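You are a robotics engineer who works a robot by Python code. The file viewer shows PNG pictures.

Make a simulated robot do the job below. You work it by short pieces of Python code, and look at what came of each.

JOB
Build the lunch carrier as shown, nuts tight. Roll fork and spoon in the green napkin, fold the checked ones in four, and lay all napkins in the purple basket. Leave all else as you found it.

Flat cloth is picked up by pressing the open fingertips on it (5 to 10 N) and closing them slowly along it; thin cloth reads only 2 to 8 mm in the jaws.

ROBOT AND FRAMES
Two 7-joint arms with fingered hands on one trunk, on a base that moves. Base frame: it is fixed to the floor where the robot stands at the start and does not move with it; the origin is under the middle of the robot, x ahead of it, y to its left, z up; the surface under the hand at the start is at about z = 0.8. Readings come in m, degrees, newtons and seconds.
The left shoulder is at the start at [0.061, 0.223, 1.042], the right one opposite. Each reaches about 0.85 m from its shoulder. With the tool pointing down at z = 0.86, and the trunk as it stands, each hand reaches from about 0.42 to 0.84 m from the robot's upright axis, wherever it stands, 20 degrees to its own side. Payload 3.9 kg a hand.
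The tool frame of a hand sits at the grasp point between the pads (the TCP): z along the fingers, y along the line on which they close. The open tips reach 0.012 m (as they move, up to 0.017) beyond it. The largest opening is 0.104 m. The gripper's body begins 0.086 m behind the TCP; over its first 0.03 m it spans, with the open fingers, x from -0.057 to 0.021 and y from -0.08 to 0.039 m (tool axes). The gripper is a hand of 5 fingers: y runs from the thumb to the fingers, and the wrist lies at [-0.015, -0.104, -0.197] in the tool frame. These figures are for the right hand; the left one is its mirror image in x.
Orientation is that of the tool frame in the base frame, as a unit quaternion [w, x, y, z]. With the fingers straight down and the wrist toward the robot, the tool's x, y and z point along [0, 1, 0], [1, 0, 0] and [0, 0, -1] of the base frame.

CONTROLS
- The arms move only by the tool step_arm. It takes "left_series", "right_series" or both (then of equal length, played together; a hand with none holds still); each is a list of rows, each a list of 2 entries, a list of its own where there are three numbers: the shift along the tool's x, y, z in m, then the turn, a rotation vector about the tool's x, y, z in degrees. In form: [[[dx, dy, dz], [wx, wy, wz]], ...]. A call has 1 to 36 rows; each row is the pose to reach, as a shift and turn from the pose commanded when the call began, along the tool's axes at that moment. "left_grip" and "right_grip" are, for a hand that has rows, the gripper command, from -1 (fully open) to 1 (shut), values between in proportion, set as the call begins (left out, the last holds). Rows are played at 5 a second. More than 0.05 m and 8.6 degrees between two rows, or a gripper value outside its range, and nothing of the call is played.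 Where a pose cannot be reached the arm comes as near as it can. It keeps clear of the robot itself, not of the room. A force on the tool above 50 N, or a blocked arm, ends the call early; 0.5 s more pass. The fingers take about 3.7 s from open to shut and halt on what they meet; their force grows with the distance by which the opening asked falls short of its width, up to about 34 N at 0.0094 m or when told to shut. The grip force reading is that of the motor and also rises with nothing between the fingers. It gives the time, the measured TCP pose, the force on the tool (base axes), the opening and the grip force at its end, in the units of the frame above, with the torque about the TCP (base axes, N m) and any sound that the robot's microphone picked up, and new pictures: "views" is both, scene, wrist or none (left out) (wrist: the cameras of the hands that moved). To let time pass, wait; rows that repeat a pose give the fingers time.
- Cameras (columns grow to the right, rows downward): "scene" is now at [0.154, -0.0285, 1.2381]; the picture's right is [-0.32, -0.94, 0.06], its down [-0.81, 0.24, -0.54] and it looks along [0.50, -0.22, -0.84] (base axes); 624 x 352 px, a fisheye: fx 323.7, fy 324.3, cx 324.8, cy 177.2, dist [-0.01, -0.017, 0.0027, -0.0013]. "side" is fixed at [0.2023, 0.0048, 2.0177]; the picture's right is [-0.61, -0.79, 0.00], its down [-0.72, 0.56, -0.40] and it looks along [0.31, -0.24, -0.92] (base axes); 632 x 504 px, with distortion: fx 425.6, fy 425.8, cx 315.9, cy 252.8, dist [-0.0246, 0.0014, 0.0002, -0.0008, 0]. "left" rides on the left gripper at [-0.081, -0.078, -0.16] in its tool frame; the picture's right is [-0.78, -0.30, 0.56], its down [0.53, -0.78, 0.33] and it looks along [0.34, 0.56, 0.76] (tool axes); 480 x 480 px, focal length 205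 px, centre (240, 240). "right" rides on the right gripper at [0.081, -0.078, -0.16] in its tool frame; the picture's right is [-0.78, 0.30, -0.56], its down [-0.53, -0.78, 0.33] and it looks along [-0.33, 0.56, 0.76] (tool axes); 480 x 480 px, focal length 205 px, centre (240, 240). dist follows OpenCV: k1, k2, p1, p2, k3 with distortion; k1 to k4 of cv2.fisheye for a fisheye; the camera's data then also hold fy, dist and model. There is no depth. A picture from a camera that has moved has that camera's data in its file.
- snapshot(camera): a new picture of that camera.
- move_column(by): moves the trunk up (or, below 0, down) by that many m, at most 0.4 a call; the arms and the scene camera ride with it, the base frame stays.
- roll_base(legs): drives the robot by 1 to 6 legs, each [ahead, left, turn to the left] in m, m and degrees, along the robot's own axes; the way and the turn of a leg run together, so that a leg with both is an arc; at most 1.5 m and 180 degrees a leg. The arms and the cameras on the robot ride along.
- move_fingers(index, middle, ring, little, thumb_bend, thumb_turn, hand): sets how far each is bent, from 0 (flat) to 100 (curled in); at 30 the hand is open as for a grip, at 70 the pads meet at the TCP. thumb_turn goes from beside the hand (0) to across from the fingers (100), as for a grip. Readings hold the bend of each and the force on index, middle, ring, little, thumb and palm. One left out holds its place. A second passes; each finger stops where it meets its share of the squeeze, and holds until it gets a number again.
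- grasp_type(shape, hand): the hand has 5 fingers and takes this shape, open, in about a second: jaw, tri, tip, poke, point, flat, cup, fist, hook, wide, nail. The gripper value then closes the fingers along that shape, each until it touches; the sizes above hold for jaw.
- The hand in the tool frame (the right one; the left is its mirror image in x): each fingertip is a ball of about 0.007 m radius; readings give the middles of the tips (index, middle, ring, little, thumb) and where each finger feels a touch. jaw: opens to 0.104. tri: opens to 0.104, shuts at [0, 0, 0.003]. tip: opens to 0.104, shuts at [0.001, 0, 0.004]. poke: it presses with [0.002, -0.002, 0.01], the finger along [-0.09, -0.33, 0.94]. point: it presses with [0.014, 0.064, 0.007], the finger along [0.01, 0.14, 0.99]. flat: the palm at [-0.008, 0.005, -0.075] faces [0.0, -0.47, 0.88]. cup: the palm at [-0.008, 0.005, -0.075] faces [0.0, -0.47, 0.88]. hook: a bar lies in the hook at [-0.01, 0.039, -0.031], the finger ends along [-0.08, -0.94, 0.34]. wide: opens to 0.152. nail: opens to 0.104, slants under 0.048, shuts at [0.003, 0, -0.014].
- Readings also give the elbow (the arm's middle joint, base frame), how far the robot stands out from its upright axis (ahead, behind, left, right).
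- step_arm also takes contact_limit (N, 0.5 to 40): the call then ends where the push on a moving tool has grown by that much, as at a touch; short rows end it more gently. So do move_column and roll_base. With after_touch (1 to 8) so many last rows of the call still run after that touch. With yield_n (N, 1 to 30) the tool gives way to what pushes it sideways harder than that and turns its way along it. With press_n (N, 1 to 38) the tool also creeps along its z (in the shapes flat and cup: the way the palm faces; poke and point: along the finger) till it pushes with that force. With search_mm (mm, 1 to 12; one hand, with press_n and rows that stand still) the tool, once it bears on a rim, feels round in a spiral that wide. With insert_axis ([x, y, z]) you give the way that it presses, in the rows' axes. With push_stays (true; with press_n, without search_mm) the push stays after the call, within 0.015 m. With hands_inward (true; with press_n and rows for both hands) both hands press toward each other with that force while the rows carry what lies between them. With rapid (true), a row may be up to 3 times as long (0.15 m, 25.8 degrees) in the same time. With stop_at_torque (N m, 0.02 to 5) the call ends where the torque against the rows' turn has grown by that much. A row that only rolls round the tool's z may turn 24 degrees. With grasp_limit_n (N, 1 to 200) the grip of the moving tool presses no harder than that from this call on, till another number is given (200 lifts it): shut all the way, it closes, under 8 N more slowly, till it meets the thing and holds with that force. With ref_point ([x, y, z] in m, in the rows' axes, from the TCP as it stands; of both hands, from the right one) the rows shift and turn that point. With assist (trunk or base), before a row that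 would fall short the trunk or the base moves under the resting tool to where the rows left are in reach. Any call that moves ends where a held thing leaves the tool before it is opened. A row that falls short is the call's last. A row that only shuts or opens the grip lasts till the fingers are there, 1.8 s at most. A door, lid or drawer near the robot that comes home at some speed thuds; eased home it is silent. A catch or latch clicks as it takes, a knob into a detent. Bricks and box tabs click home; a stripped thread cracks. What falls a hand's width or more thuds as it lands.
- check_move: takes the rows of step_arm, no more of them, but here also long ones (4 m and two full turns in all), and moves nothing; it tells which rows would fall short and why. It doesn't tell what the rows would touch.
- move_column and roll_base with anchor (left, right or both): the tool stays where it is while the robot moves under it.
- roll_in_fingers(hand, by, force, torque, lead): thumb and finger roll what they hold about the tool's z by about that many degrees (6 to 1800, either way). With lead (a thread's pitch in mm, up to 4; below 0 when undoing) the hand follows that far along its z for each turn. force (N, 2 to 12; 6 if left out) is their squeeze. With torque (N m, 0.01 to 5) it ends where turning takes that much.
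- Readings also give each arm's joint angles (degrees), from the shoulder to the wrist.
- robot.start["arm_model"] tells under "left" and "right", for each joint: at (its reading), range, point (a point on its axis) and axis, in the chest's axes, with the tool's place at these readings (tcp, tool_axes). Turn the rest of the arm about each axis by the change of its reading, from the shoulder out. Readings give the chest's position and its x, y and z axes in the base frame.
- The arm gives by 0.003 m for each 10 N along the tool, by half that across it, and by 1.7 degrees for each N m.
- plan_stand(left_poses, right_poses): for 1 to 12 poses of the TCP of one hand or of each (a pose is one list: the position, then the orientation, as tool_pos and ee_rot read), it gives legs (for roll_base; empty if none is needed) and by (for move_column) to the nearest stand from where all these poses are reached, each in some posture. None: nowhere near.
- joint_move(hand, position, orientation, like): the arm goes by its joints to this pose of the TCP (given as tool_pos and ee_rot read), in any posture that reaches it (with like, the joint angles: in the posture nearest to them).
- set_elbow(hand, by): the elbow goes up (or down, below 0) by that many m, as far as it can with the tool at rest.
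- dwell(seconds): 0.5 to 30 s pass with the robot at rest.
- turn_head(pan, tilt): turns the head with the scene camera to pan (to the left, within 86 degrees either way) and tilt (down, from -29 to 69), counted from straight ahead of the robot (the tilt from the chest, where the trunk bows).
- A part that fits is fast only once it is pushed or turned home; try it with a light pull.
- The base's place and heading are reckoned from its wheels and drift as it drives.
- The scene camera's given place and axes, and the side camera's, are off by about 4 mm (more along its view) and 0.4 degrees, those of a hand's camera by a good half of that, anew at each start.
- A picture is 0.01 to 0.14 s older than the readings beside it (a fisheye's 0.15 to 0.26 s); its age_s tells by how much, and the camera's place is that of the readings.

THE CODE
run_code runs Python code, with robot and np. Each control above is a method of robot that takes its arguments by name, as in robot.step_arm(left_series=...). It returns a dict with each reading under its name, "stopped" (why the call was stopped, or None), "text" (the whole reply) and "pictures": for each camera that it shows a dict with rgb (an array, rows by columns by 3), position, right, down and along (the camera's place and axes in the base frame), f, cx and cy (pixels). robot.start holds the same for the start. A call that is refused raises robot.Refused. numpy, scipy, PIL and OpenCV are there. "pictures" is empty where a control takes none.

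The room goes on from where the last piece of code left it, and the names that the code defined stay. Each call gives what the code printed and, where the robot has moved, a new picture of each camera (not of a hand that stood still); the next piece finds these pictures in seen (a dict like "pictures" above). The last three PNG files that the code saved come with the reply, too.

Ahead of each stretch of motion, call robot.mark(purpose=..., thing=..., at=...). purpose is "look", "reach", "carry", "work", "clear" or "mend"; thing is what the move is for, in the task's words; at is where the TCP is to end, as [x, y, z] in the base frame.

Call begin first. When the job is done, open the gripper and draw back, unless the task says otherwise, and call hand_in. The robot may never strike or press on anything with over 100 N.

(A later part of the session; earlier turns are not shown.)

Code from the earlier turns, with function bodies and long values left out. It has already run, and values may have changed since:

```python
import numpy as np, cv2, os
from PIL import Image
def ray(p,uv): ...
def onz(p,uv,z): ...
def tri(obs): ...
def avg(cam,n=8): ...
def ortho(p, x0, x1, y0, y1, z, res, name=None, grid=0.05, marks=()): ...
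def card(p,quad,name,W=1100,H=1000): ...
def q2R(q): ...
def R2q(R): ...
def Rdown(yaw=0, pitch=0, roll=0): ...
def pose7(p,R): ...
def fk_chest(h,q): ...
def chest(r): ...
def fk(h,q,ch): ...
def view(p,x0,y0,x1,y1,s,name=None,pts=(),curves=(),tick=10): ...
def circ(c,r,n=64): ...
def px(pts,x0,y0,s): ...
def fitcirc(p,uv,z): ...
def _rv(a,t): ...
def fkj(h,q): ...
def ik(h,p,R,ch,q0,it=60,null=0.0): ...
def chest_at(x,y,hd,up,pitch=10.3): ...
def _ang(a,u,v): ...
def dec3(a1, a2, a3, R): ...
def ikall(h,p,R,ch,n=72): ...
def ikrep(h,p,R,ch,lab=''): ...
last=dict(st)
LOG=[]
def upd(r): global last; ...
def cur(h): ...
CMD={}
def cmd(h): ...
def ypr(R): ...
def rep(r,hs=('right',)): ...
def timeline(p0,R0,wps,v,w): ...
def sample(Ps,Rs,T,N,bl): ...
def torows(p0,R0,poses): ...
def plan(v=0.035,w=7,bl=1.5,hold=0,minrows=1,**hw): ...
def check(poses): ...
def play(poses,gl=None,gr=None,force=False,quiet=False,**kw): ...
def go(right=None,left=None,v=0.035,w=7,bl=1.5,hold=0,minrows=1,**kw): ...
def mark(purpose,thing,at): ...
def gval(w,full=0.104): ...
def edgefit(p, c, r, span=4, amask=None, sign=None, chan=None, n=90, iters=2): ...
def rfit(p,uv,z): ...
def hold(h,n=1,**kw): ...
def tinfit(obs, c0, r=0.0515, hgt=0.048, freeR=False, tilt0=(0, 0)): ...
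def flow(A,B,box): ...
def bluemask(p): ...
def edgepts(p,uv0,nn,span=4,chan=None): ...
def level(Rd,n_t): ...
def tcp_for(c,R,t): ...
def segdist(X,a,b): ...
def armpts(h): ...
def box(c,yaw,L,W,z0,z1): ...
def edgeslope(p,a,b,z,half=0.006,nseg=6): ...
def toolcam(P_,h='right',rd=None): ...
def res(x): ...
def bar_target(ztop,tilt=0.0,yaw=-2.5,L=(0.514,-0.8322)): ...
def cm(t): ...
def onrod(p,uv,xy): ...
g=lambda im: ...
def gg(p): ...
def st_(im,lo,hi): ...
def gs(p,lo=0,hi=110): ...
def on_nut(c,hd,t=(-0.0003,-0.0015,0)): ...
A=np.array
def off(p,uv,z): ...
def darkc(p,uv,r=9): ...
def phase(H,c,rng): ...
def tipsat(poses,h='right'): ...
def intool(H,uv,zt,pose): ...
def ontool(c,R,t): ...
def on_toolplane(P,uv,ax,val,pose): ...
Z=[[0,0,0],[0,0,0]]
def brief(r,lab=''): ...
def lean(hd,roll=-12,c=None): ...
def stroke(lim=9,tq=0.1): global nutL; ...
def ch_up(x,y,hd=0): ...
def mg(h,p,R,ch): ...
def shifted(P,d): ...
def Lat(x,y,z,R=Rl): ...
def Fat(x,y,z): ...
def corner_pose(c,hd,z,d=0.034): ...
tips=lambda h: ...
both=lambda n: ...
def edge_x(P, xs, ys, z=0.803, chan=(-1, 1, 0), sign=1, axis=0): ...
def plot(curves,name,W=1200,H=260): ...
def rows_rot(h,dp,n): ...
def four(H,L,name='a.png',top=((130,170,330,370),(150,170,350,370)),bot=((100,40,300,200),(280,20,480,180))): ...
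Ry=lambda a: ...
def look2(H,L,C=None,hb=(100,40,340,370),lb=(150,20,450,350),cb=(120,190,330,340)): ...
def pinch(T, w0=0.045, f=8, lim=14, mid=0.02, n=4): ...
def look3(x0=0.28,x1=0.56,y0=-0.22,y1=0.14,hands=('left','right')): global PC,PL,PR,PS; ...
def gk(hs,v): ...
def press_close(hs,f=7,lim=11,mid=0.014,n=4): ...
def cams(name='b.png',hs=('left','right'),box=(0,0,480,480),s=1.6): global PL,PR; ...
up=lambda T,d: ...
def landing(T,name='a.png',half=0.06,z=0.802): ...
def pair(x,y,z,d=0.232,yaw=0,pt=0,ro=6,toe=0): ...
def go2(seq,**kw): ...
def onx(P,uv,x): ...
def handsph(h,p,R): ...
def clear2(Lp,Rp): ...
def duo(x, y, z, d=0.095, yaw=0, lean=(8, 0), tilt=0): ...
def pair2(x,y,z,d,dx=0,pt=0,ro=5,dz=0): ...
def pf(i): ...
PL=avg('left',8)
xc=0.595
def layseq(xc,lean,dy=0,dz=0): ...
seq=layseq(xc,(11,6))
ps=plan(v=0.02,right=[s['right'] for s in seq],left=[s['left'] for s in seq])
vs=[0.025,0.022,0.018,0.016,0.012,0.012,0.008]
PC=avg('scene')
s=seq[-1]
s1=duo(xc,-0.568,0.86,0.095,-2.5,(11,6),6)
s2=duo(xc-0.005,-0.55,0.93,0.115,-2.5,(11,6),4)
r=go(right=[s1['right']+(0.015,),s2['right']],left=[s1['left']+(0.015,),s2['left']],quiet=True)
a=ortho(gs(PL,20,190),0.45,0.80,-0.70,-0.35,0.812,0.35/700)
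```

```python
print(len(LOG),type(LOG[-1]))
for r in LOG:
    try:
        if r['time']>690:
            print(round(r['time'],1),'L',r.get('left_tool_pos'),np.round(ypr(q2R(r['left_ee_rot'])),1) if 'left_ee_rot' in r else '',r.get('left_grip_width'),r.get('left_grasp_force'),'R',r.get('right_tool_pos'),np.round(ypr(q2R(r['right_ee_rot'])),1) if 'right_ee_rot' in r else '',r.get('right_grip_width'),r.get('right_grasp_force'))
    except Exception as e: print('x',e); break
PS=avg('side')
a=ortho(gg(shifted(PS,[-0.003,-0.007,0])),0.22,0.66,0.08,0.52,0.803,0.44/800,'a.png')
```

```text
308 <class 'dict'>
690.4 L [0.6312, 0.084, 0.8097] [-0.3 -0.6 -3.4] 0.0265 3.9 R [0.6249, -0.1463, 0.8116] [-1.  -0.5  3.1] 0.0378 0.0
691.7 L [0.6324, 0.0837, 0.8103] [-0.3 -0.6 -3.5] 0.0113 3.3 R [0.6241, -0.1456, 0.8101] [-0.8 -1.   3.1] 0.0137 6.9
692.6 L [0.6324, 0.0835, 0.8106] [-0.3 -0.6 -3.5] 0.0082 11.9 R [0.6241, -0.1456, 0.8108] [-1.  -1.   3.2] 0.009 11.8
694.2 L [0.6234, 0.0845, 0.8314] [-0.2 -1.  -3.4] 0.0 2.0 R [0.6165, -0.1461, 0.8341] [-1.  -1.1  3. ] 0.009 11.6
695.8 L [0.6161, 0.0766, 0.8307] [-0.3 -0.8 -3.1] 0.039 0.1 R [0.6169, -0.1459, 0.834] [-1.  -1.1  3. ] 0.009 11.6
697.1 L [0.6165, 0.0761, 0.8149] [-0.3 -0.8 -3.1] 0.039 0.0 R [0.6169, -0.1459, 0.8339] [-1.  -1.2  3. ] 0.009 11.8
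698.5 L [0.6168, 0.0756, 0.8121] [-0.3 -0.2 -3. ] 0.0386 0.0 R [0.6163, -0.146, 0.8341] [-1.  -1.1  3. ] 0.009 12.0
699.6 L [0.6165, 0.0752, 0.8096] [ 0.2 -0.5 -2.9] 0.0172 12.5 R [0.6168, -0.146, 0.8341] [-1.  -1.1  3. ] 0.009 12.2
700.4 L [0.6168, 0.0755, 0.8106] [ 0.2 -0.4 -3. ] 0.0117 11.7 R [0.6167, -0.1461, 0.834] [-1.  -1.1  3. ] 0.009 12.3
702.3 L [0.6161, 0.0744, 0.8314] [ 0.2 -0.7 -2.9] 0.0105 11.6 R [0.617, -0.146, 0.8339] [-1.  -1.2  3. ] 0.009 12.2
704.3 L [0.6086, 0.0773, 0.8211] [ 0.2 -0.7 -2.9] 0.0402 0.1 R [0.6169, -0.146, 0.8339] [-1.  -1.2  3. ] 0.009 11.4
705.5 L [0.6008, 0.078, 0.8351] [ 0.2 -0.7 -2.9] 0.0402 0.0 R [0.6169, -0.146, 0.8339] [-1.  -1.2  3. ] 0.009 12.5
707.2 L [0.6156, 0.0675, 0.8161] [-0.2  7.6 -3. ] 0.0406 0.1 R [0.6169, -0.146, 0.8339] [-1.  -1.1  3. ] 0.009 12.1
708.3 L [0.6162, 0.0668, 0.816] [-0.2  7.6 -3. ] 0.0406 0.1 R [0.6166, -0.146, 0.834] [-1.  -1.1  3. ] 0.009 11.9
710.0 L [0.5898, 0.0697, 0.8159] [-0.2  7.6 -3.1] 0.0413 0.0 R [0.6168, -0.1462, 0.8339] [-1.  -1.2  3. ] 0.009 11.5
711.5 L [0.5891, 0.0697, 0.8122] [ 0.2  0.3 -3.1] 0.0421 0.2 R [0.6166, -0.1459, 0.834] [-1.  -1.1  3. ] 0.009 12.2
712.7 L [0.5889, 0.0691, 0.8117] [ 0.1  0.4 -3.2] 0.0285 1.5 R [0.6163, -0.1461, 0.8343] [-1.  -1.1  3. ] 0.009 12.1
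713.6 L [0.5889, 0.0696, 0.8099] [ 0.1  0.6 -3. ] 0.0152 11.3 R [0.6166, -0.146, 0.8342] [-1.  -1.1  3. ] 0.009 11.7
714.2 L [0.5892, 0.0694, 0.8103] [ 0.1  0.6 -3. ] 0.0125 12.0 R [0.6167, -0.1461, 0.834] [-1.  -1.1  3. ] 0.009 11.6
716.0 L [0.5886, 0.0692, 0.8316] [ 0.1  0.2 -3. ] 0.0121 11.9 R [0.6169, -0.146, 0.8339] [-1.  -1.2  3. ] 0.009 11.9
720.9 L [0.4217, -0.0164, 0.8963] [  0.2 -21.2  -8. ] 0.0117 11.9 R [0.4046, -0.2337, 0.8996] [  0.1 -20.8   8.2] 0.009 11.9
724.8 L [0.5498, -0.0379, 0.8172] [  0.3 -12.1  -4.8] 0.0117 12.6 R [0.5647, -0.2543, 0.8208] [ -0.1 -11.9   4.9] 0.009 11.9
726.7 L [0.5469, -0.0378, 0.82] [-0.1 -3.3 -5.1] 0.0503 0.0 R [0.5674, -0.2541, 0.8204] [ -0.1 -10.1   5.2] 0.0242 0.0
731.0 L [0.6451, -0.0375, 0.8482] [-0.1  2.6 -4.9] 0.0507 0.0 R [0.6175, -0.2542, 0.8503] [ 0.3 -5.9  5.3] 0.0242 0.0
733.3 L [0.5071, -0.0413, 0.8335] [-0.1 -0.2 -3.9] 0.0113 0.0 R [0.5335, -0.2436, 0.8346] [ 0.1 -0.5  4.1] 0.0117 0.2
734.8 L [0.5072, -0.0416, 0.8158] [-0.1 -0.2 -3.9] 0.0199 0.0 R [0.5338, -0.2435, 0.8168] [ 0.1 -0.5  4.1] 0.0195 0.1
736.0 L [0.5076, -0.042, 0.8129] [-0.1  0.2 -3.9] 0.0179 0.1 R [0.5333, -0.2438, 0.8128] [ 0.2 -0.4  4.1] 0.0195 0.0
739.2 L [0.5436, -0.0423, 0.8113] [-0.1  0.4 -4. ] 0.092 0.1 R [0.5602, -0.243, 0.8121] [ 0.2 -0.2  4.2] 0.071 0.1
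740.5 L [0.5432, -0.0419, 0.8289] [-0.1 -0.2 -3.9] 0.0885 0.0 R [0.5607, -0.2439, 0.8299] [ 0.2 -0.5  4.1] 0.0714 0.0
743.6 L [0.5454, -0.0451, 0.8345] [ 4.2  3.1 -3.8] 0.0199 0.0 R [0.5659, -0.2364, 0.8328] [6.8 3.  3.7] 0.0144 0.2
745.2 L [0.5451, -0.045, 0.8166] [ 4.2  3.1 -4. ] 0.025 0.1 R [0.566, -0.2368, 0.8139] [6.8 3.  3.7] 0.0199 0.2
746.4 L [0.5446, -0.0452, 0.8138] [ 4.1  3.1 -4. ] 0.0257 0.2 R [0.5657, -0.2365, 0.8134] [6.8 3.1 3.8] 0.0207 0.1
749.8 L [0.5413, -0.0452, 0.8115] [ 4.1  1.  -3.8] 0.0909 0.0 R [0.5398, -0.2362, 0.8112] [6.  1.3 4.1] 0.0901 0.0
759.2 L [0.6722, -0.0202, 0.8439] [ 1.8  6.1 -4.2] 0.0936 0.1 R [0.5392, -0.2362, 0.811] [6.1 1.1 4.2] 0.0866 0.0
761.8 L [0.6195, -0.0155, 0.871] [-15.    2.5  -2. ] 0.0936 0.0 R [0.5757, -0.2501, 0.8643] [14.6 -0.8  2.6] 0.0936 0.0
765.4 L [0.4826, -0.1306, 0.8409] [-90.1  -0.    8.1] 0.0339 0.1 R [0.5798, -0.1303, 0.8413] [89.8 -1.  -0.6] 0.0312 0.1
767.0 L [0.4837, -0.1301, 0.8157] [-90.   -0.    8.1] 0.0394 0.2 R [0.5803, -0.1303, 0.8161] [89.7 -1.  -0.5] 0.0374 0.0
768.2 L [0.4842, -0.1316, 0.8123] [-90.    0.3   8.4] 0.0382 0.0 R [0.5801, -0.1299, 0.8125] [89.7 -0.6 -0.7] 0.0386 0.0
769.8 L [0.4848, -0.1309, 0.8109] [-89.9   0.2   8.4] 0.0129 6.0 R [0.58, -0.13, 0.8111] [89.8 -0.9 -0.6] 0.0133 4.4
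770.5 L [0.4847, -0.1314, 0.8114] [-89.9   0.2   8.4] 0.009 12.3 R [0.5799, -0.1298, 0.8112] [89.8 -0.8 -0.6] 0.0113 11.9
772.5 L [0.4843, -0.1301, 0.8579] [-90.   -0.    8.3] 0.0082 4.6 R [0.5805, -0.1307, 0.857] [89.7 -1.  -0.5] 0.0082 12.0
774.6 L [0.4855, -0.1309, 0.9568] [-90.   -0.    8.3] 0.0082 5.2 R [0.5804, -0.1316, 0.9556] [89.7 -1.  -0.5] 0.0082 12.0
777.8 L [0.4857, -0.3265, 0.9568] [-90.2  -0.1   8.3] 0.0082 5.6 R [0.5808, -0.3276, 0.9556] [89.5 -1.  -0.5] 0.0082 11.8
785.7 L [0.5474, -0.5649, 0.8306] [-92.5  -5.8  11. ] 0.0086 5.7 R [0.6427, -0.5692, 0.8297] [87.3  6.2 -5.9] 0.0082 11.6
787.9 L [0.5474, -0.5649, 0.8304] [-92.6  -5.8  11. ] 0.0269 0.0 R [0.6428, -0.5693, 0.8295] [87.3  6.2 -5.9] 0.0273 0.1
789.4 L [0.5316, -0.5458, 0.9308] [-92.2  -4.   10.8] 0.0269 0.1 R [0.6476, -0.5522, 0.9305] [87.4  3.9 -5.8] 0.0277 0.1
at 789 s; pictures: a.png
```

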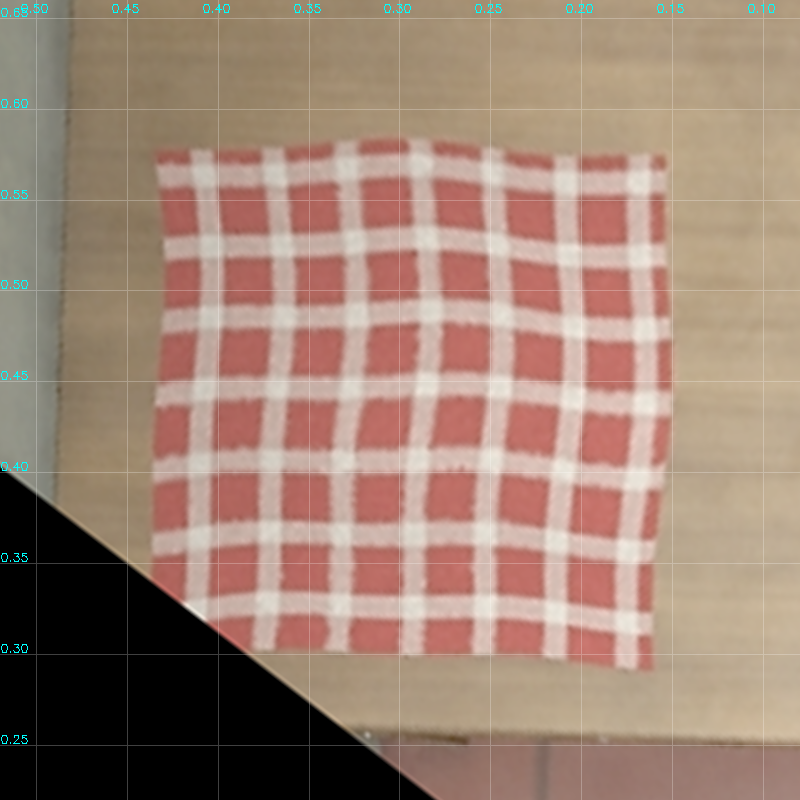

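```python
for r in LOG:
    try:
        if 520<r['time']<=690.5:
            print(round(r['time'],1),'L',r.get('left_tool_pos'),np.round(ypr(q2R(r['left_ee_rot'])),1),r.get('left_grip_width'),r.get('left_grasp_force'),'R',r.get('right_tool_pos'),np.round(ypr(q2R(r['right_ee_rot'])),1),r.get('right_grip_width'),r.get('right_grasp_force'),np.round(r['chest position'][:2],2))
    except Exception as e: print('x',e); break
```

```text
5  1.7] 0.025 0.1 R [0.3234, -0.1499, 0.8399] [ 4.8 21.7 -1.8] 0.0226 0.0 [-0.04 -0.13]
542.0 L [0.5006, 0.1551, 0.9202] [-9.9  8.1 -0.4] 0.025 0.0 R [0.3855, -0.0901, 0.88] [ 0.9  3.  -0.3] 0.0226 0.1 [-0.04 -0.13]
542.9 L [0.5005, 0.1552, 0.9201] [-9.9  8.1 -0.4] 0.025 0.2 R [0.3856, -0.0902, 0.8801] [ 0.9  3.  -0.3] 0.0963 0.0 [-0.04 -0.13]
544.8 L [0.5005, 0.155, 0.9201] [-9.9  8.1 -0.4] 0.025 0.1 R [0.4017, -0.047, 0.8495] [-0.3  0.3 -0.3] 0.0651 0.2 [-0.04 -0.13]
546.7 L [0.5005, 0.1551, 0.9201] [-9.9  8.1 -0.4] 0.025 0.0 R [0.402, -0.0472, 0.8146] [-0.3  0.4 -0.2] 0.0519 0.0 [-0.04 -0.13]
548.0 L [0.5001, 0.1551, 0.9202] [-9.9  8.1 -0.4] 0.025 0.0 R [0.4021, -0.0466, 0.8119] [-0.1  0.1 -0.2] 0.0523 0.1 [-0.04 -0.13]
549.6 L [0.5004, 0.1551, 0.9203] [-9.9  8.1 -0.4] 0.025 0.1 R [0.402, -0.0475, 0.8108] [-0.2  0.2 -0.2] 0.0191 2.2 [-0.04 -0.13]
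550.6 L [0.5003, 0.155, 0.9202] [-9.9  8.1 -0.4] 0.025 0.0 R [0.4022, -0.0473, 0.8116] [-0.3  0.3 -0.2] 0.016 0.8 [-0.04 -0.13]
552.0 L [0.5, 0.155, 0.9204] [-9.9  8.1 -0.4] 0.025 0.1 R [0.402, -0.0472, 0.8106] [-0.2  0.3 -0.2] 0.0074 15.7 [-0.04 -0.13]
554.0 L [0.5006, 0.1551, 0.9201] [-9.9  8.1 -0.4] 0.025 0.1 R [0.4019, -0.0475, 0.8381] [-0.2  0.2 -0.3] 0.0062 16.1 [-0.04 -0.13]
555.6 L [0.5006, 0.1551, 0.9201] [-9.9  8.1 -0.4] 0.025 0.0 R [0.4024, -0.0515, 0.8728] [-0.2  0.2 -0.2] 0.0062 16.0 [-0.04 -0.13]
561.3 L [0.5005, 0.1541, 0.9204] [-9.9  8.1 -0.2] 0.025 0.2 R [0.5098, -0.4599, 0.9328] [87.4 -0.1  0.5] 0.0059 16.0 [-0.04 -0.13]
568.5 L [0.6008, 0.0779, 0.92] [-10.    8.1  -0.2] 0.025 0.2 R [0.6104, -0.5358, 0.9318] [87.4 -0.2  0.2] 0.0059 15.8 [ 0.06 -0.2 ]
570.8 L [0.6003, 0.0781, 0.9204] [-10.    8.1  -0.2] 0.025 0.0 R [0.6027, -0.5298, 0.8751] [ 87.5  -1.8 -12.1] 0.0059 15.9 [ 0.06 -0.2 ]
573.6 L [0.6004, 0.0779, 0.9202] [-10.    8.1  -0.2] 0.025 0.1 R [0.6004, -0.6001, 0.8342] [ 87.4   0.8 -11.3] 0.0055 16.1 [ 0.06 -0.2 ]
575.6 L [0.6004, 0.078, 0.9201] [-10.    8.1  -0.2] 0.025 0.1 R [0.5992, -0.6233, 0.8212] [87.5  0.3 -6.2] 0.0055 16.1 [ 0.06 -0.2 ]
577.6 L [0.6004, 0.078, 0.9202] [-9.9  8.1 -0.2] 0.025 0.1 R [0.5997, -0.6214, 0.8212] [87.5  0.3 -6.2] 0.0335 0.0 [ 0.06 -0.2 ]
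579.8 L [0.6003, 0.078, 0.9202] [-9.9  8.1 -0.2] 0.025 0.1 R [0.5971, -0.6175, 0.8714] [87.6  0.1 -8.1] 0.0441 0.0 [ 0.06 -0.2 ]
584.0 L [0.6003, 0.0791, 0.9199] [-9.9  8.1 -0.4] 0.025 0.2 R [0.5742, -0.1899, 0.8963] [0.4 1.9 8. ] 0.0441 0.1 [ 0.06 -0.2 ]
584.9 L [0.6003, 0.0792, 0.9199] [-9.9  8.1 -0.4] 0.025 0.1 R [0.5741, -0.19, 0.8964] [0.4 1.9 7.9] 0.0917 0.0 [ 0.06 -0.2 ]
589.5 L [0.6155, 0.0885, 0.8237] [-4.2  0.5 -3.8] 0.0308 0.1 R [0.5904, -0.1456, 0.8237] [-6.8  0.7  8.1] 0.0296 0.0 [ 0.06 -0.2 ]
590.6 L [0.6156, 0.0888, 0.8159] [-4.2  0.5 -3.8] 0.0308 0.1 R [0.5903, -0.1453, 0.8163] [-6.8  0.7  8.1] 0.0296 0.1 [ 0.06 -0.2 ]
592.0 L [0.616, 0.0883, 0.8117] [-4.2  0.9 -3.8] 0.0331 0.1 R [0.5905, -0.1449, 0.812] [-6.8  0.8  8.2] 0.0312 0.0 [ 0.06 -0.2 ]
594.1 L [0.617, 0.0875, 0.8109] [-4.2  0.8 -4. ] 0.0113 2.7 R [0.593, -0.1438, 0.8126] [-6.7  1.1  8.4] 0.0164 0.1 [ 0.06 -0.2 ]
595.5 L [0.6159, 0.0876, 0.8111] [-4.2  0.9 -3.9] 0.0055 10.6 R [0.5917, -0.1429, 0.8128] [-6.6  0.9  8.3] 0.0 10.8 [ 0.06 -0.2 ]
597.7 L [0.6168, 0.0879, 0.85] [-4.2  0.8 -3.9] 0.0055 11.3 R [0.5927, -0.144, 0.8497] [-6.8  1.   8.2] 0.0 3.1 [ 0.06 -0.2 ]
600.3 L [0.6167, 0.0879, 0.85] [-4.2  0.8 -3.9] 0.0055 10.7 R [0.5993, -0.1383, 0.8125] [-6.8 -0.9  2.9] 0.0378 0.0 [ 0.06 -0.2 ]
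601.4 L [0.617, 0.0876, 0.8497] [-4.2  0.8 -3.9] 0.0055 11.0 R [0.5993, -0.1376, 0.8117] [-6.8 -0.5  3.1] 0.039 0.1 [ 0.06 -0.2 ]
602.6 L [0.6171, 0.0877, 0.8498] [-4.2  0.8 -3.9] 0.0055 10.8 R [0.5988, -0.1379, 0.8096] [-6.9 -1.   3. ] 0.0172 11.0 [ 0.06 -0.2 ]
603.3 L [0.617, 0.0877, 0.8498] [-4.2  0.8 -3.9] 0.0055 11.0 R [0.5989, -0.1378, 0.8105] [-6.8 -0.9  2.9] 0.0113 11.1 [ 0.06 -0.2 ]
605.4 L [0.6173, 0.0878, 0.8496] [-4.2  0.8 -3.9] 0.0055 11.2 R [0.5991, -0.1419, 0.8477] [-6.9 -1.1  2.9] 0.0086 11.3 [ 0.06 -0.2 ]
608.9 L [0.5165, 0.0058, 1.0528] [-0.1 -5.4 -6.1] 0.0055 11.1 R [0.5156, -0.2259, 1.0525] [-0.5 -5.5  6.1] 0.0086 11.2 [ 0.06 -0.2 ]
613.2 L [0.6757, 0.0061, 0.9029] [-0.2  7.9 -5.9] 0.0055 11.1 R [0.6745, -0.2268, 0.9017] [-0.6  7.6  6.2] 0.0086 11.4 [ 0.06 -0.2 ]
617.3 L [0.4713, 0.0064, 1.0785] [ -0.  -17.3 -10. ] 0.0055 11.4 R [0.4712, -0.2263, 1.078] [ -0.5 -17.4  10.3] 0.0082 11.2 [ 0.06 -0.2 ]
623.1 L [0.441, 0.0063, 0.8933] [ -0.3 -17.9  -7.8] 0.0055 10.9 R [0.4395, -0.2256, 0.8934] [ -0.5 -18.1   8. ] 0.0082 10.7 [ 0.06 -0.2 ]
626.4 L [0.5619, -0.0079, 0.8163] [  0.1 -12.   -5. ] 0.0055 10.2 R [0.56, -0.2402, 0.8153] [ -0.5 -12.4   5.5] 0.0082 11.0 [ 0.06 -0.2 ]
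628.7 L [0.5652, -0.0077, 0.8175] [  0.1 -12.   -5. ] 0.0242 0.1 R [0.563, -0.2405, 0.8167] [ -0.5 -12.5   5. ] 0.0211 0.2 [ 0.06 -0.2 ]
631.3 L [0.6163, -0.0064, 0.8484] [ 0.  -6.2 -4.9] 0.0242 0.1 R [0.6147, -0.2427, 0.8475] [-0.2 -6.3  4.9] 0.0211 0.1 [ 0.06 -0.2 ]
635.2 L [0.4873, -0.1376, 0.8391] [-83.7  -0.7   8. ] 0.0355 0.1 R [0.5837, -0.126, 0.8385] [96.  -1.2  0.6] 0.0304 0.1 [ 0.06 -0.2 ]
637.1 L [0.4853, -0.1377, 0.8156] [-83.6  -0.6   8. ] 0.0374 0.1 R [0.5799, -0.1266, 0.8145] [95.8 -1.2  0.5] 0.0374 0.1 [ 0.06 -0.2 ]
638.4 L [0.4858, -0.1389, 0.8126] [-83.6  -0.2   8.1] 0.0359 0.1 R [0.5806, -0.1251, 0.8128] [95.8 -0.7  0.3] 0.0363 0.1 [ 0.06 -0.2 ]
640.3 L [0.486, -0.139, 0.811] [-83.7  -0.4   8.1] 0.0125 1.8 R [0.5802, -0.1262, 0.811] [96.4 -0.9  0.2] 0.0137 4.1 [ 0.06 -0.2 ]
641.2 L [0.4865, -0.1392, 0.8113] [-83.6  -0.3   8.2] 0.0086 11.8 R [0.5804, -0.1262, 0.8114] [96.4 -0.8  0.2] 0.0109 11.9 [ 0.06 -0.2 ]
644.5 L [0.4865, -0.1377, 0.8653] [-83.6  -0.6   8. ] 0.0066 6.0 R [0.5805, -0.1263, 0.8656] [96.4 -1.1  0.4] 0.0097 12.1 [ 0.06 -0.2 ]
646.7 L [0.4865, -0.1384, 0.9504] [-83.6  -0.6   8. ] 0.0066 5.6 R [0.5806, -0.1264, 0.9505] [96.4 -1.1  0.4] 0.0097 12.6 [ 0.06 -0.2 ]
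650.0 L [0.4874, -0.3653, 0.9503] [-83.8  -0.6   8. ] 0.0066 4.9 R [0.5813, -0.3534, 0.9504] [96.3 -1.1  0.4] 0.0097 12.3 [ 0.06 -0.43]
653.2 L [0.6527, -0.3727, 0.9519] [-92.1   0.2  25.1] 0.0066 5.3 R [0.7477, -0.3773, 0.9517] [ 87.4   0.  -22.3] 0.0097 11.5 [ 0.06 -0.43]
657.8 L [0.6494, -0.4925, 0.9097] [-92.4  -5.2  24.9] 0.0066 5.2 R [0.7441, -0.4976, 0.91] [ 87.3   4.7 -21.8] 0.0097 12.1 [ 0.06 -0.43]
661.5 L [0.6472, -0.5695, 0.8346] [-92.8  -6.4  25. ] 0.0066 5.5 R [0.7408, -0.5738, 0.8342] [ 87.4   6.3 -23.1] 0.0097 11.8 [ 0.06 -0.43]
662.4 L [0.6471, -0.5734, 0.8274] [-92.8  -6.3  25.1] 0.0066 5.7 R [0.7411, -0.5771, 0.8264] [ 87.4   6.3 -23.1] 0.0097 12.3 [ 0.06 -0.43]
664.7 L [0.6469, -0.5722, 0.8278] [-92.8  -6.4  25. ] 0.0285 0.1 R [0.7414, -0.5768, 0.8272] [ 87.4   6.3 -23.1] 0.0242 0.1 [ 0.06 -0.43]
666.7 L [0.6248, -0.5684, 0.9003] [-92.5  -1.9  22.8] 0.0285 0.0 R [0.7345, -0.5725, 0.8994] [ 87.4   2.1 -20.9] 0.0242 0.0 [ 0.06 -0.43]
671.8 L [0.6597, -0.0902, 0.9007] [0.2 0.1 0.2] 0.0948 0.0 R [0.5605, -0.5201, 0.93] [0.2 0.1 4.9] 0.0347 0.1 [ 0.06 -0.43]
674.1 L [0.6606, 0.1353, 0.9004] [ 0.2 -0.   0. ] 0.0948 0.1 R [0.5617, -0.2945, 0.9301] [0.2 0.1 4.9] 0.0347 0.0 [ 0.06 -0.2 ]
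677.2 L [0.7452, 0.1682, 0.8157] [ 0.1 -0.3  0. ] 0.0948 0.0 R [0.5617, -0.2959, 0.93] [0.1 0.1 4.9] 0.0347 0.1 [ 0.07 -0.21]
678.5 L [0.7453, 0.1677, 0.8104] [ 0.1 -0.2  0. ] 0.0948 0.0 R [0.5614, -0.2962, 0.9301] [0.1 0.1 4.9] 0.0347 0.0 [ 0.06 -0.21]
680.8 L [0.7452, 0.0685, 0.8099] [ 0.2 -0.3  0.2] 0.0959 0.1 R [0.5616, -0.2962, 0.93] [0.1 0.1 5.1] 0.0347 0.0 [ 0.06 -0.21]
683.8 L [0.7215, -0.1472, 0.81] [ 0.2 -0.5  0.2] 0.0932 0.1 R [0.5615, -0.2969, 0.93] [0.2 0.1 5.1] 0.0347 0.0 [ 0.06 -0.21]
686.9 L [0.6255, 0.0816, 0.8471] [-0.3 -0.5 -3.1] 0.0386 0.0 R [0.6104, -0.1591, 0.8494] [ 0.  -1.6  2.9] 0.0347 0.1 [ 0.06 -0.2 ]
689.0 L [0.6321, 0.0843, 0.8126] [-0.3 -0.4 -3. ] 0.0355 0.2 R [0.6238, -0.1468, 0.8146] [-1.  -1.1  3. ] 0.0347 0.1 [ 0.06 -0.2 ]
690.4 L [0.6312, 0.084, 0.8097] [-0.3 -0.6 -3.4] 0.0265 3.9 R [0.6249, -0.1463, 0.8116] [-1.  -0.5  3.1] 0.0378 0.0 [ 0.06 -0.2 ]
at 789 s; pictures: none, as the robot has not moved
```

```python
mark('reach','red checked napkin',[0.435,0.185,0.815])
r=upd(robot.roll_base(legs=[[-0.118,0.218,0]])); CMD.clear()
for h in('left','right'): print(h,r[h+'_tool_pos'],r['stopped'],r[h+'_elbow'])
print([ (k,v) for k,v in r.items() if 'base' in k or 'chest' in k]); print(r['text'][:400])
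ch=chest(last)
ikrep('left',A([0.435,0.185,0.815]),Rdown(0,-0.4,0),ch,'L start')
ikrep('left',A([0.535,-0.21,0.815]),Rdown(0,-0.4,0),ch,'L end')
ikrep('right',A([0.50,-0.36,0.91]),Rdown(0,0,5),ch,'R wait')
for x,z in((0.535,0.812),(0.535,0.94),(0.335,0.825)):
    s=pair(x,-0.10,z,0.2,0,0,3)
    for h in s: ikrep(h,*s[h],ch,h+str((x,z)))
s=duo(0.38,-0.10,0.812,0.095,0,(8,0))
for h in s: ikrep(h,*s[h],ch,h+' duo')
PC=avg('scene'); PS=avg('side')
a=ortho(gg(shifted(PS,[-0.003,-0.007,0])),0.22,0.66,0.08,0.52,0.803,0.44/700)
b=ortho(gg(shifted(PC,[0,-0.013,0])),0.22,0.66,0.08,0.52,0.803,0.44/700)
Image.fromarray(np.hstack([a,b])).save('a.png')
```

```text
left [0.4155, -0.3251, 0.9302] None [0.3, 0.054, 1.102]
right [0.5313, -0.3314, 0.9297] None [0.245, -0.578, 1.115]
[('chest position', [-0.0508, -0.1785, 1.2064]), ('chest axes', [[0.9997, -0.0111, -0.0217], [0.0112, 0.9999, 0.0015], [0.0217, -0.0017, 0.9998]])]
time: 791.9
left_tool_pos: [0.4155, -0.3251, 0.9302]
left_ee_rot: [-0.033, 0.995, -0.017, 0.095]
left_ft_force: [0.5, -0.2, -0.2]
left_moment: [-0.04, 0.08, -0.02]
left_grip_width: 0.0269
left_grasp_force: 0.1
left_shape: tip
left_bend: [60.0, 93.0, 95.0, 96.0, 60.0, 100.0]
left_finger forces: [0.0, 0.1, 0.1, 0.0, 0.0, 0.1]
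left_fingertips: [[-0.0002, 0.0197, 0.0044], [0.0089, -0.0021, -0.048], [0
   L start 49 mg 40 [ 61.  71. -89. 104.  39. -40.  58.] elb [0.1  0.35 1.14] range y [-0.07  0.35] z [0.89 1.3 ]
   L end 32 mg 31 [ 67.   8. -89.  70.  32. -67.  76.] elb [0.29 0.07 1.07] range y [-0.08  0.07] z [0.95 1.23]
   R wait 33 mg 41 [  89.   46. -105.  103.   49.  -54.   76.] elb [ 0.22 -0.63  1.19] range y [-0.63 -0.3 ] z [0.92 1.31]
   right(0.535, 0.812) 33 mg 40 [ 69.  17. -92.  77.  34. -61.  77.] elb [ 0.28 -0.48  1.08] range y [-0.48 -0.28] z [0.93 1.24]
   left(0.535, 0.812) 35 mg 56 [ 56.  39. -74.  88.  34. -57.  59.] elb [0.22 0.23 1.06] range y [-0.07  0.24] z [0.92 1.23]
   right(0.535, 0.94) 33 mg 43 [ 82.  20. -89.  88.  47. -72.  75.] elb [ 0.3  -0.5   1.15] range y [-0.5  -0.29] z [0.97 1.34]
   left(0.535, 0.94) 33 mg 46 [ 86.  44. -96.  98.  53. -60.  67.] elb [0.24 0.26 1.18] range y [-0.06  0.26] z [0.95 1.32]
   right(0.335, 0.825) 35 mg 25 [  82.   19. -119.  119.   28.  -80.  119.] elb [ 0.29 -0.5   1.14] range y [-0.53 -0.27] z [0.88 1.27]
   left(0.335, 0.825) 31 mg 14 [  90.   49. -132.  130.   16.  -64.  113.] elb [0.22 0.28 1.19] range y [-0.07  0.31] z [0.88 1.22]
   left duo 32 mg 32 [ 16.  26. -30. 112.  56. -81. -52.] elb [0.09 0.18 0.92] range y [-0.07  0.27] z [0.88 1.24]
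   right duo 30 mg 35 [ 67.  12. -89.  72.  92. -48. -40.] elb [ 0.28 -0.45  1.07] range y [-0.45 -0.28] z [0.95 1.2 ]
at 792 s; pictures: scene, right, left, side, a.png
```

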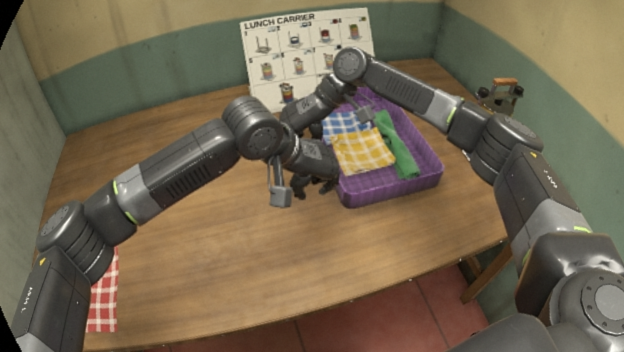

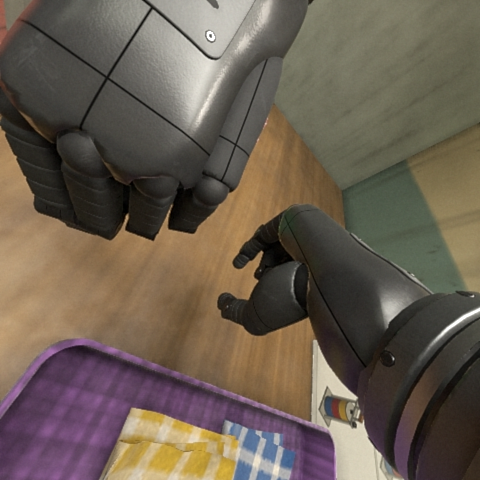

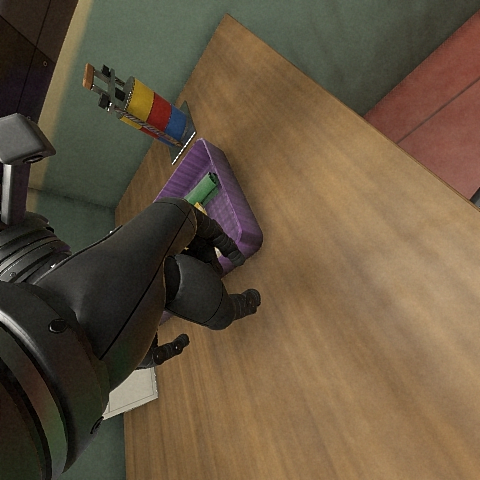

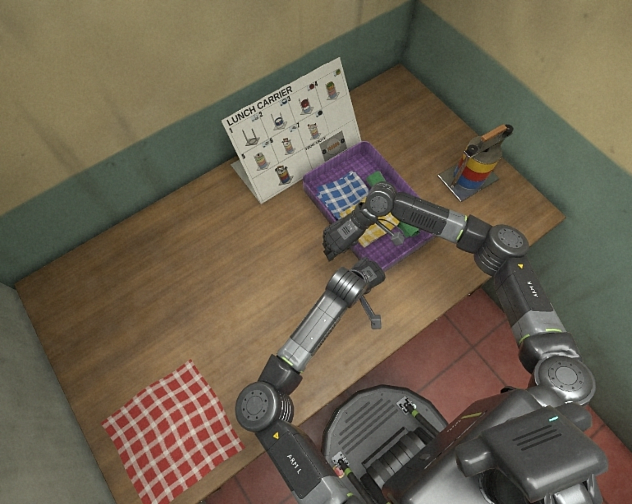

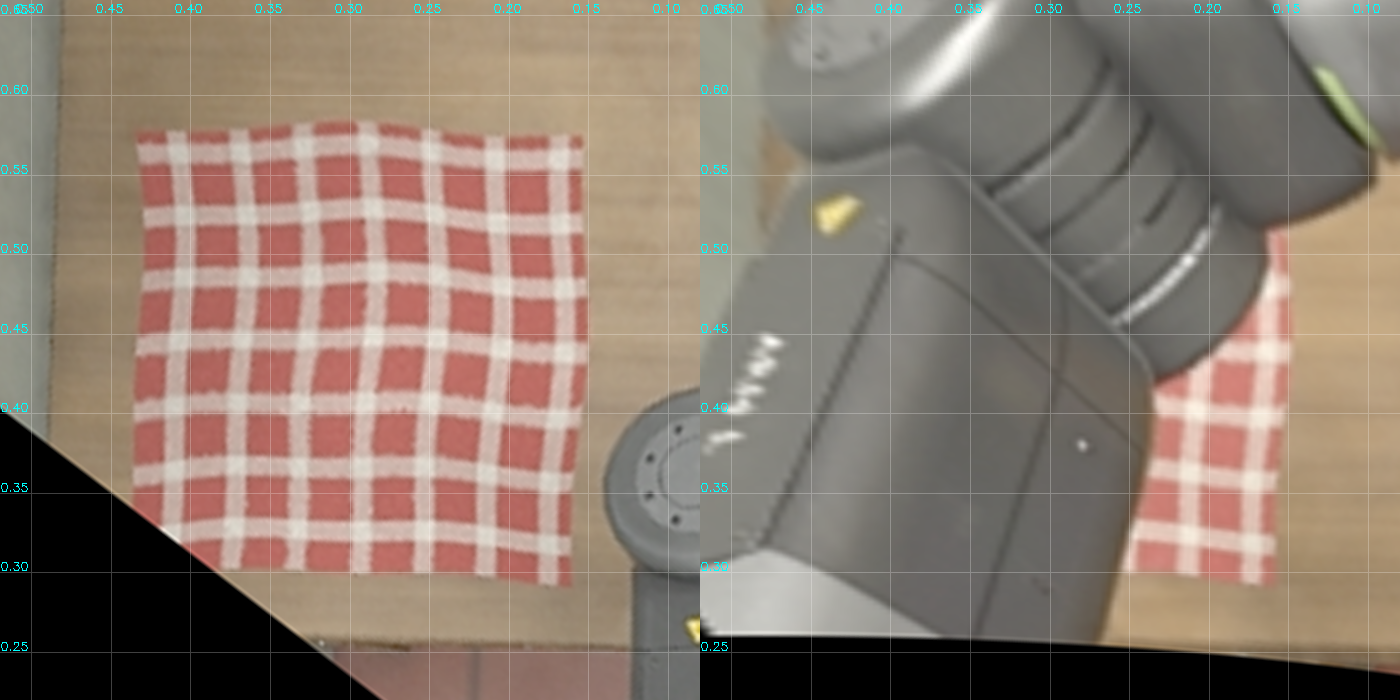

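```python
TL=(A([0.438,0.186,0.8157]),Rdown(0,-0.4,0))
wl=[(A([0.41,-0.20,0.925]),Rdown(-72,-3,8)),(A([0.435,0.13,0.875]),Rdown(-6,-0.5,1)),(TL[0]+[0,0,0.022],TL[1],0.025),TL+(0.01,)]
wr=[(A([0.545,-0.36,0.93]),Rdown(75,3,-3)),(A([0.53,-0.41,0.925]),Rdown(0,0,5))]
ps=plan(v=0.04,w=7.5,left=wl,right=wr); print(len(ps['left']),check(ps))
print([clear2(a,b)[0] for a,b in zip(ps['left'],ps['right'])])
print(clear2((A([0.535,-0.215,0.81]),TL[1]),wr[-1]))
for d in(0.2,0.215,0.23):
    s=pair(0.535,-0.1,0.812,d,0,0,3); print(d,clear2(s['left'],s['right']))
```

```text
19 every row is in reach
[np.float64(0.043), np.float64(0.055), np.float64(0.088), np.float64(0.128), np.float64(0.162), np.float64(0.191), np.float64(0.224), np.float64(0.26), np.float64(0.299), np.float64(0.327), np.float64(0.344), np.float64(0.361), np.float64(0.38), np.float64(0.396), np.float64(0.411), np.float64(0.423), np.float64(0.426), np.float64(0.427), np.float64(0.428)]
(np.float64(0.086), 13, 13)
0.2 (np.float64(0.011), 13, 13)
0.215 (np.float64(0.026), 13, 13)
0.23 (np.float64(0.041), 13, 13)
at 792 s; pictures: scene, side
```

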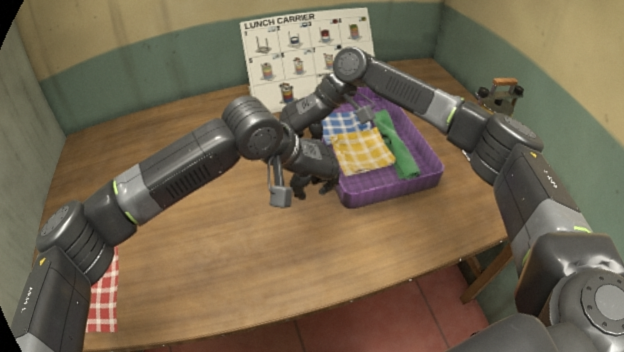

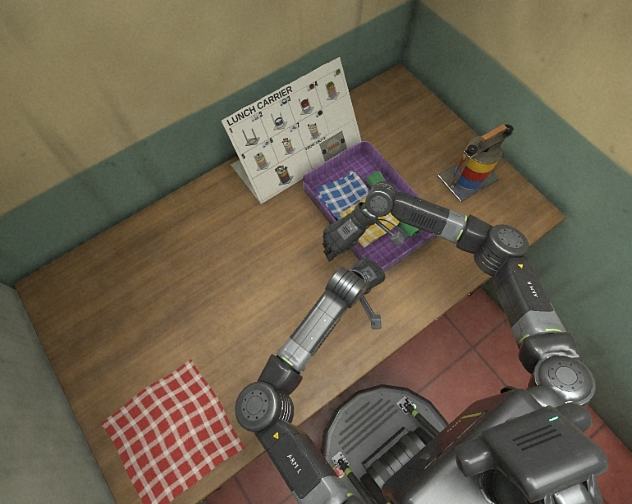

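```python
r=play(ps,gl=gval(0.095),gr=gval(0.033),quiet=True)
for h in('left','right'): print(h,r[h+'_tool_pos'],np.round(ypr(cur(h)[1]),1),r[h+'_grip_width'],r[h+'_ft_force'],r['stopped'],r[h+'_elbow'])
landing({'left':cmd('left')},'a.png',half=0.09)
```

```text
left [0.4376, 0.1862, 0.816] [ 0.2 -0.5 -0.2] 0.094 [0.1, 0.0, -0.1] None [0.086, 0.345, 1.112]
right [0.53, -0.4097, 0.9259] [0.1 0.1 4.8] 0.0328 [-0.6, -0.2, 0.1] None [0.194, -0.639, 1.1239]
at 797 s; pictures: scene, right, left, side, a.png
```

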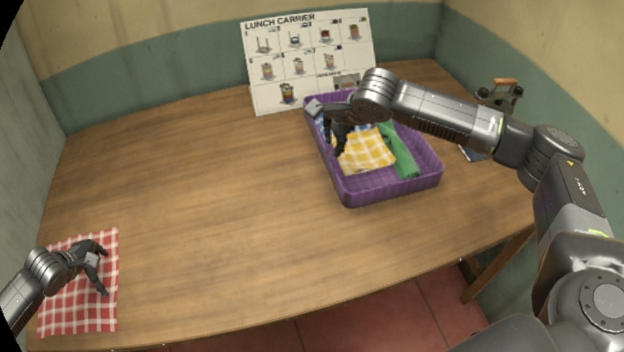

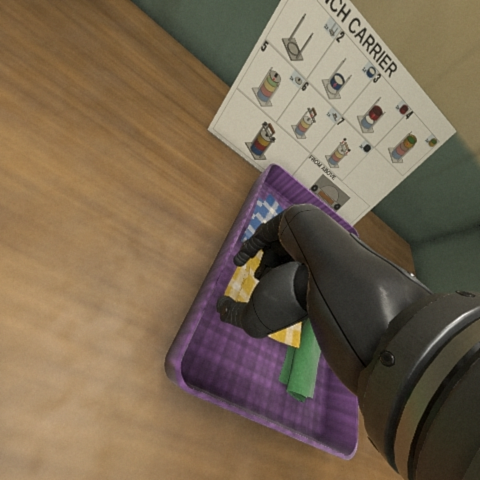

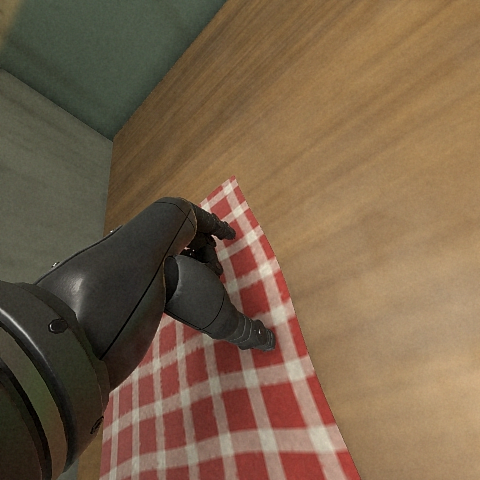

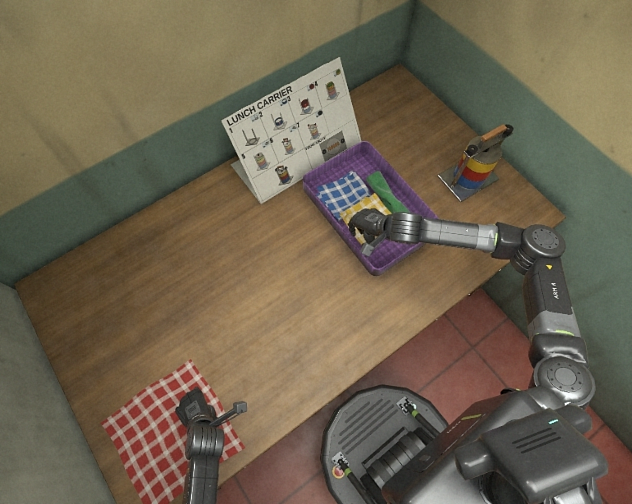

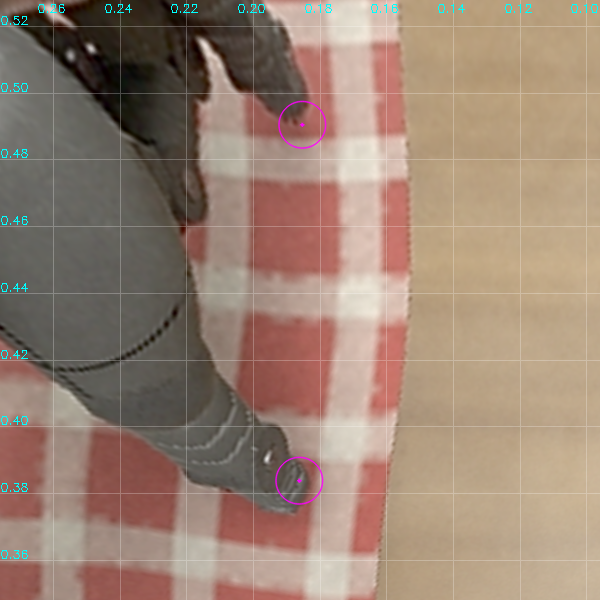

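```python
mark('carry','red checked napkin: slide to the free table',[0.535,-0.21,0.81])
r=upd(robot.step_arm(left_series=[Z]*4,press_n=5)); CMD.pop('left',None)
print(r['left_tool_pos'],r['left_ft_force'],r['left_finger forces'],r['left_grip_width'])
p,R=cur('left'); z=p[2]
if r['left_ft_force'][2]>2.5:
    r=go(left=[(A([0.448,0.13,z]),R),(A([0.525,-0.09,z]),R),(A([0.535,-0.15,z]),R),(A([0.535,-0.21,z]),R)],v=0.02,press_n=4,quiet=True)
    print(r['left_tool_pos'],r['left_ft_force'],r['left_finger forces'],r['left_grip_width'],r['stopped'])
look3(0.34,0.74,-0.30,0.10,hands=('left','right'))
```

```text
[0.4378, 0.186, 0.8104] [-0.6, 0.4, 5.6] [0.2, 0.0, 0.0, 0.0, 0.1, 0.0] 0.0936
[0.5344, -0.2122, 0.8119] [0.2, 0.4, 2.5] [0.1, 0.1, 0.0, 0.1, 0.0, 0.0] 0.0889 None
at 803 s; pictures: scene, left, side, a.png, b.png
```

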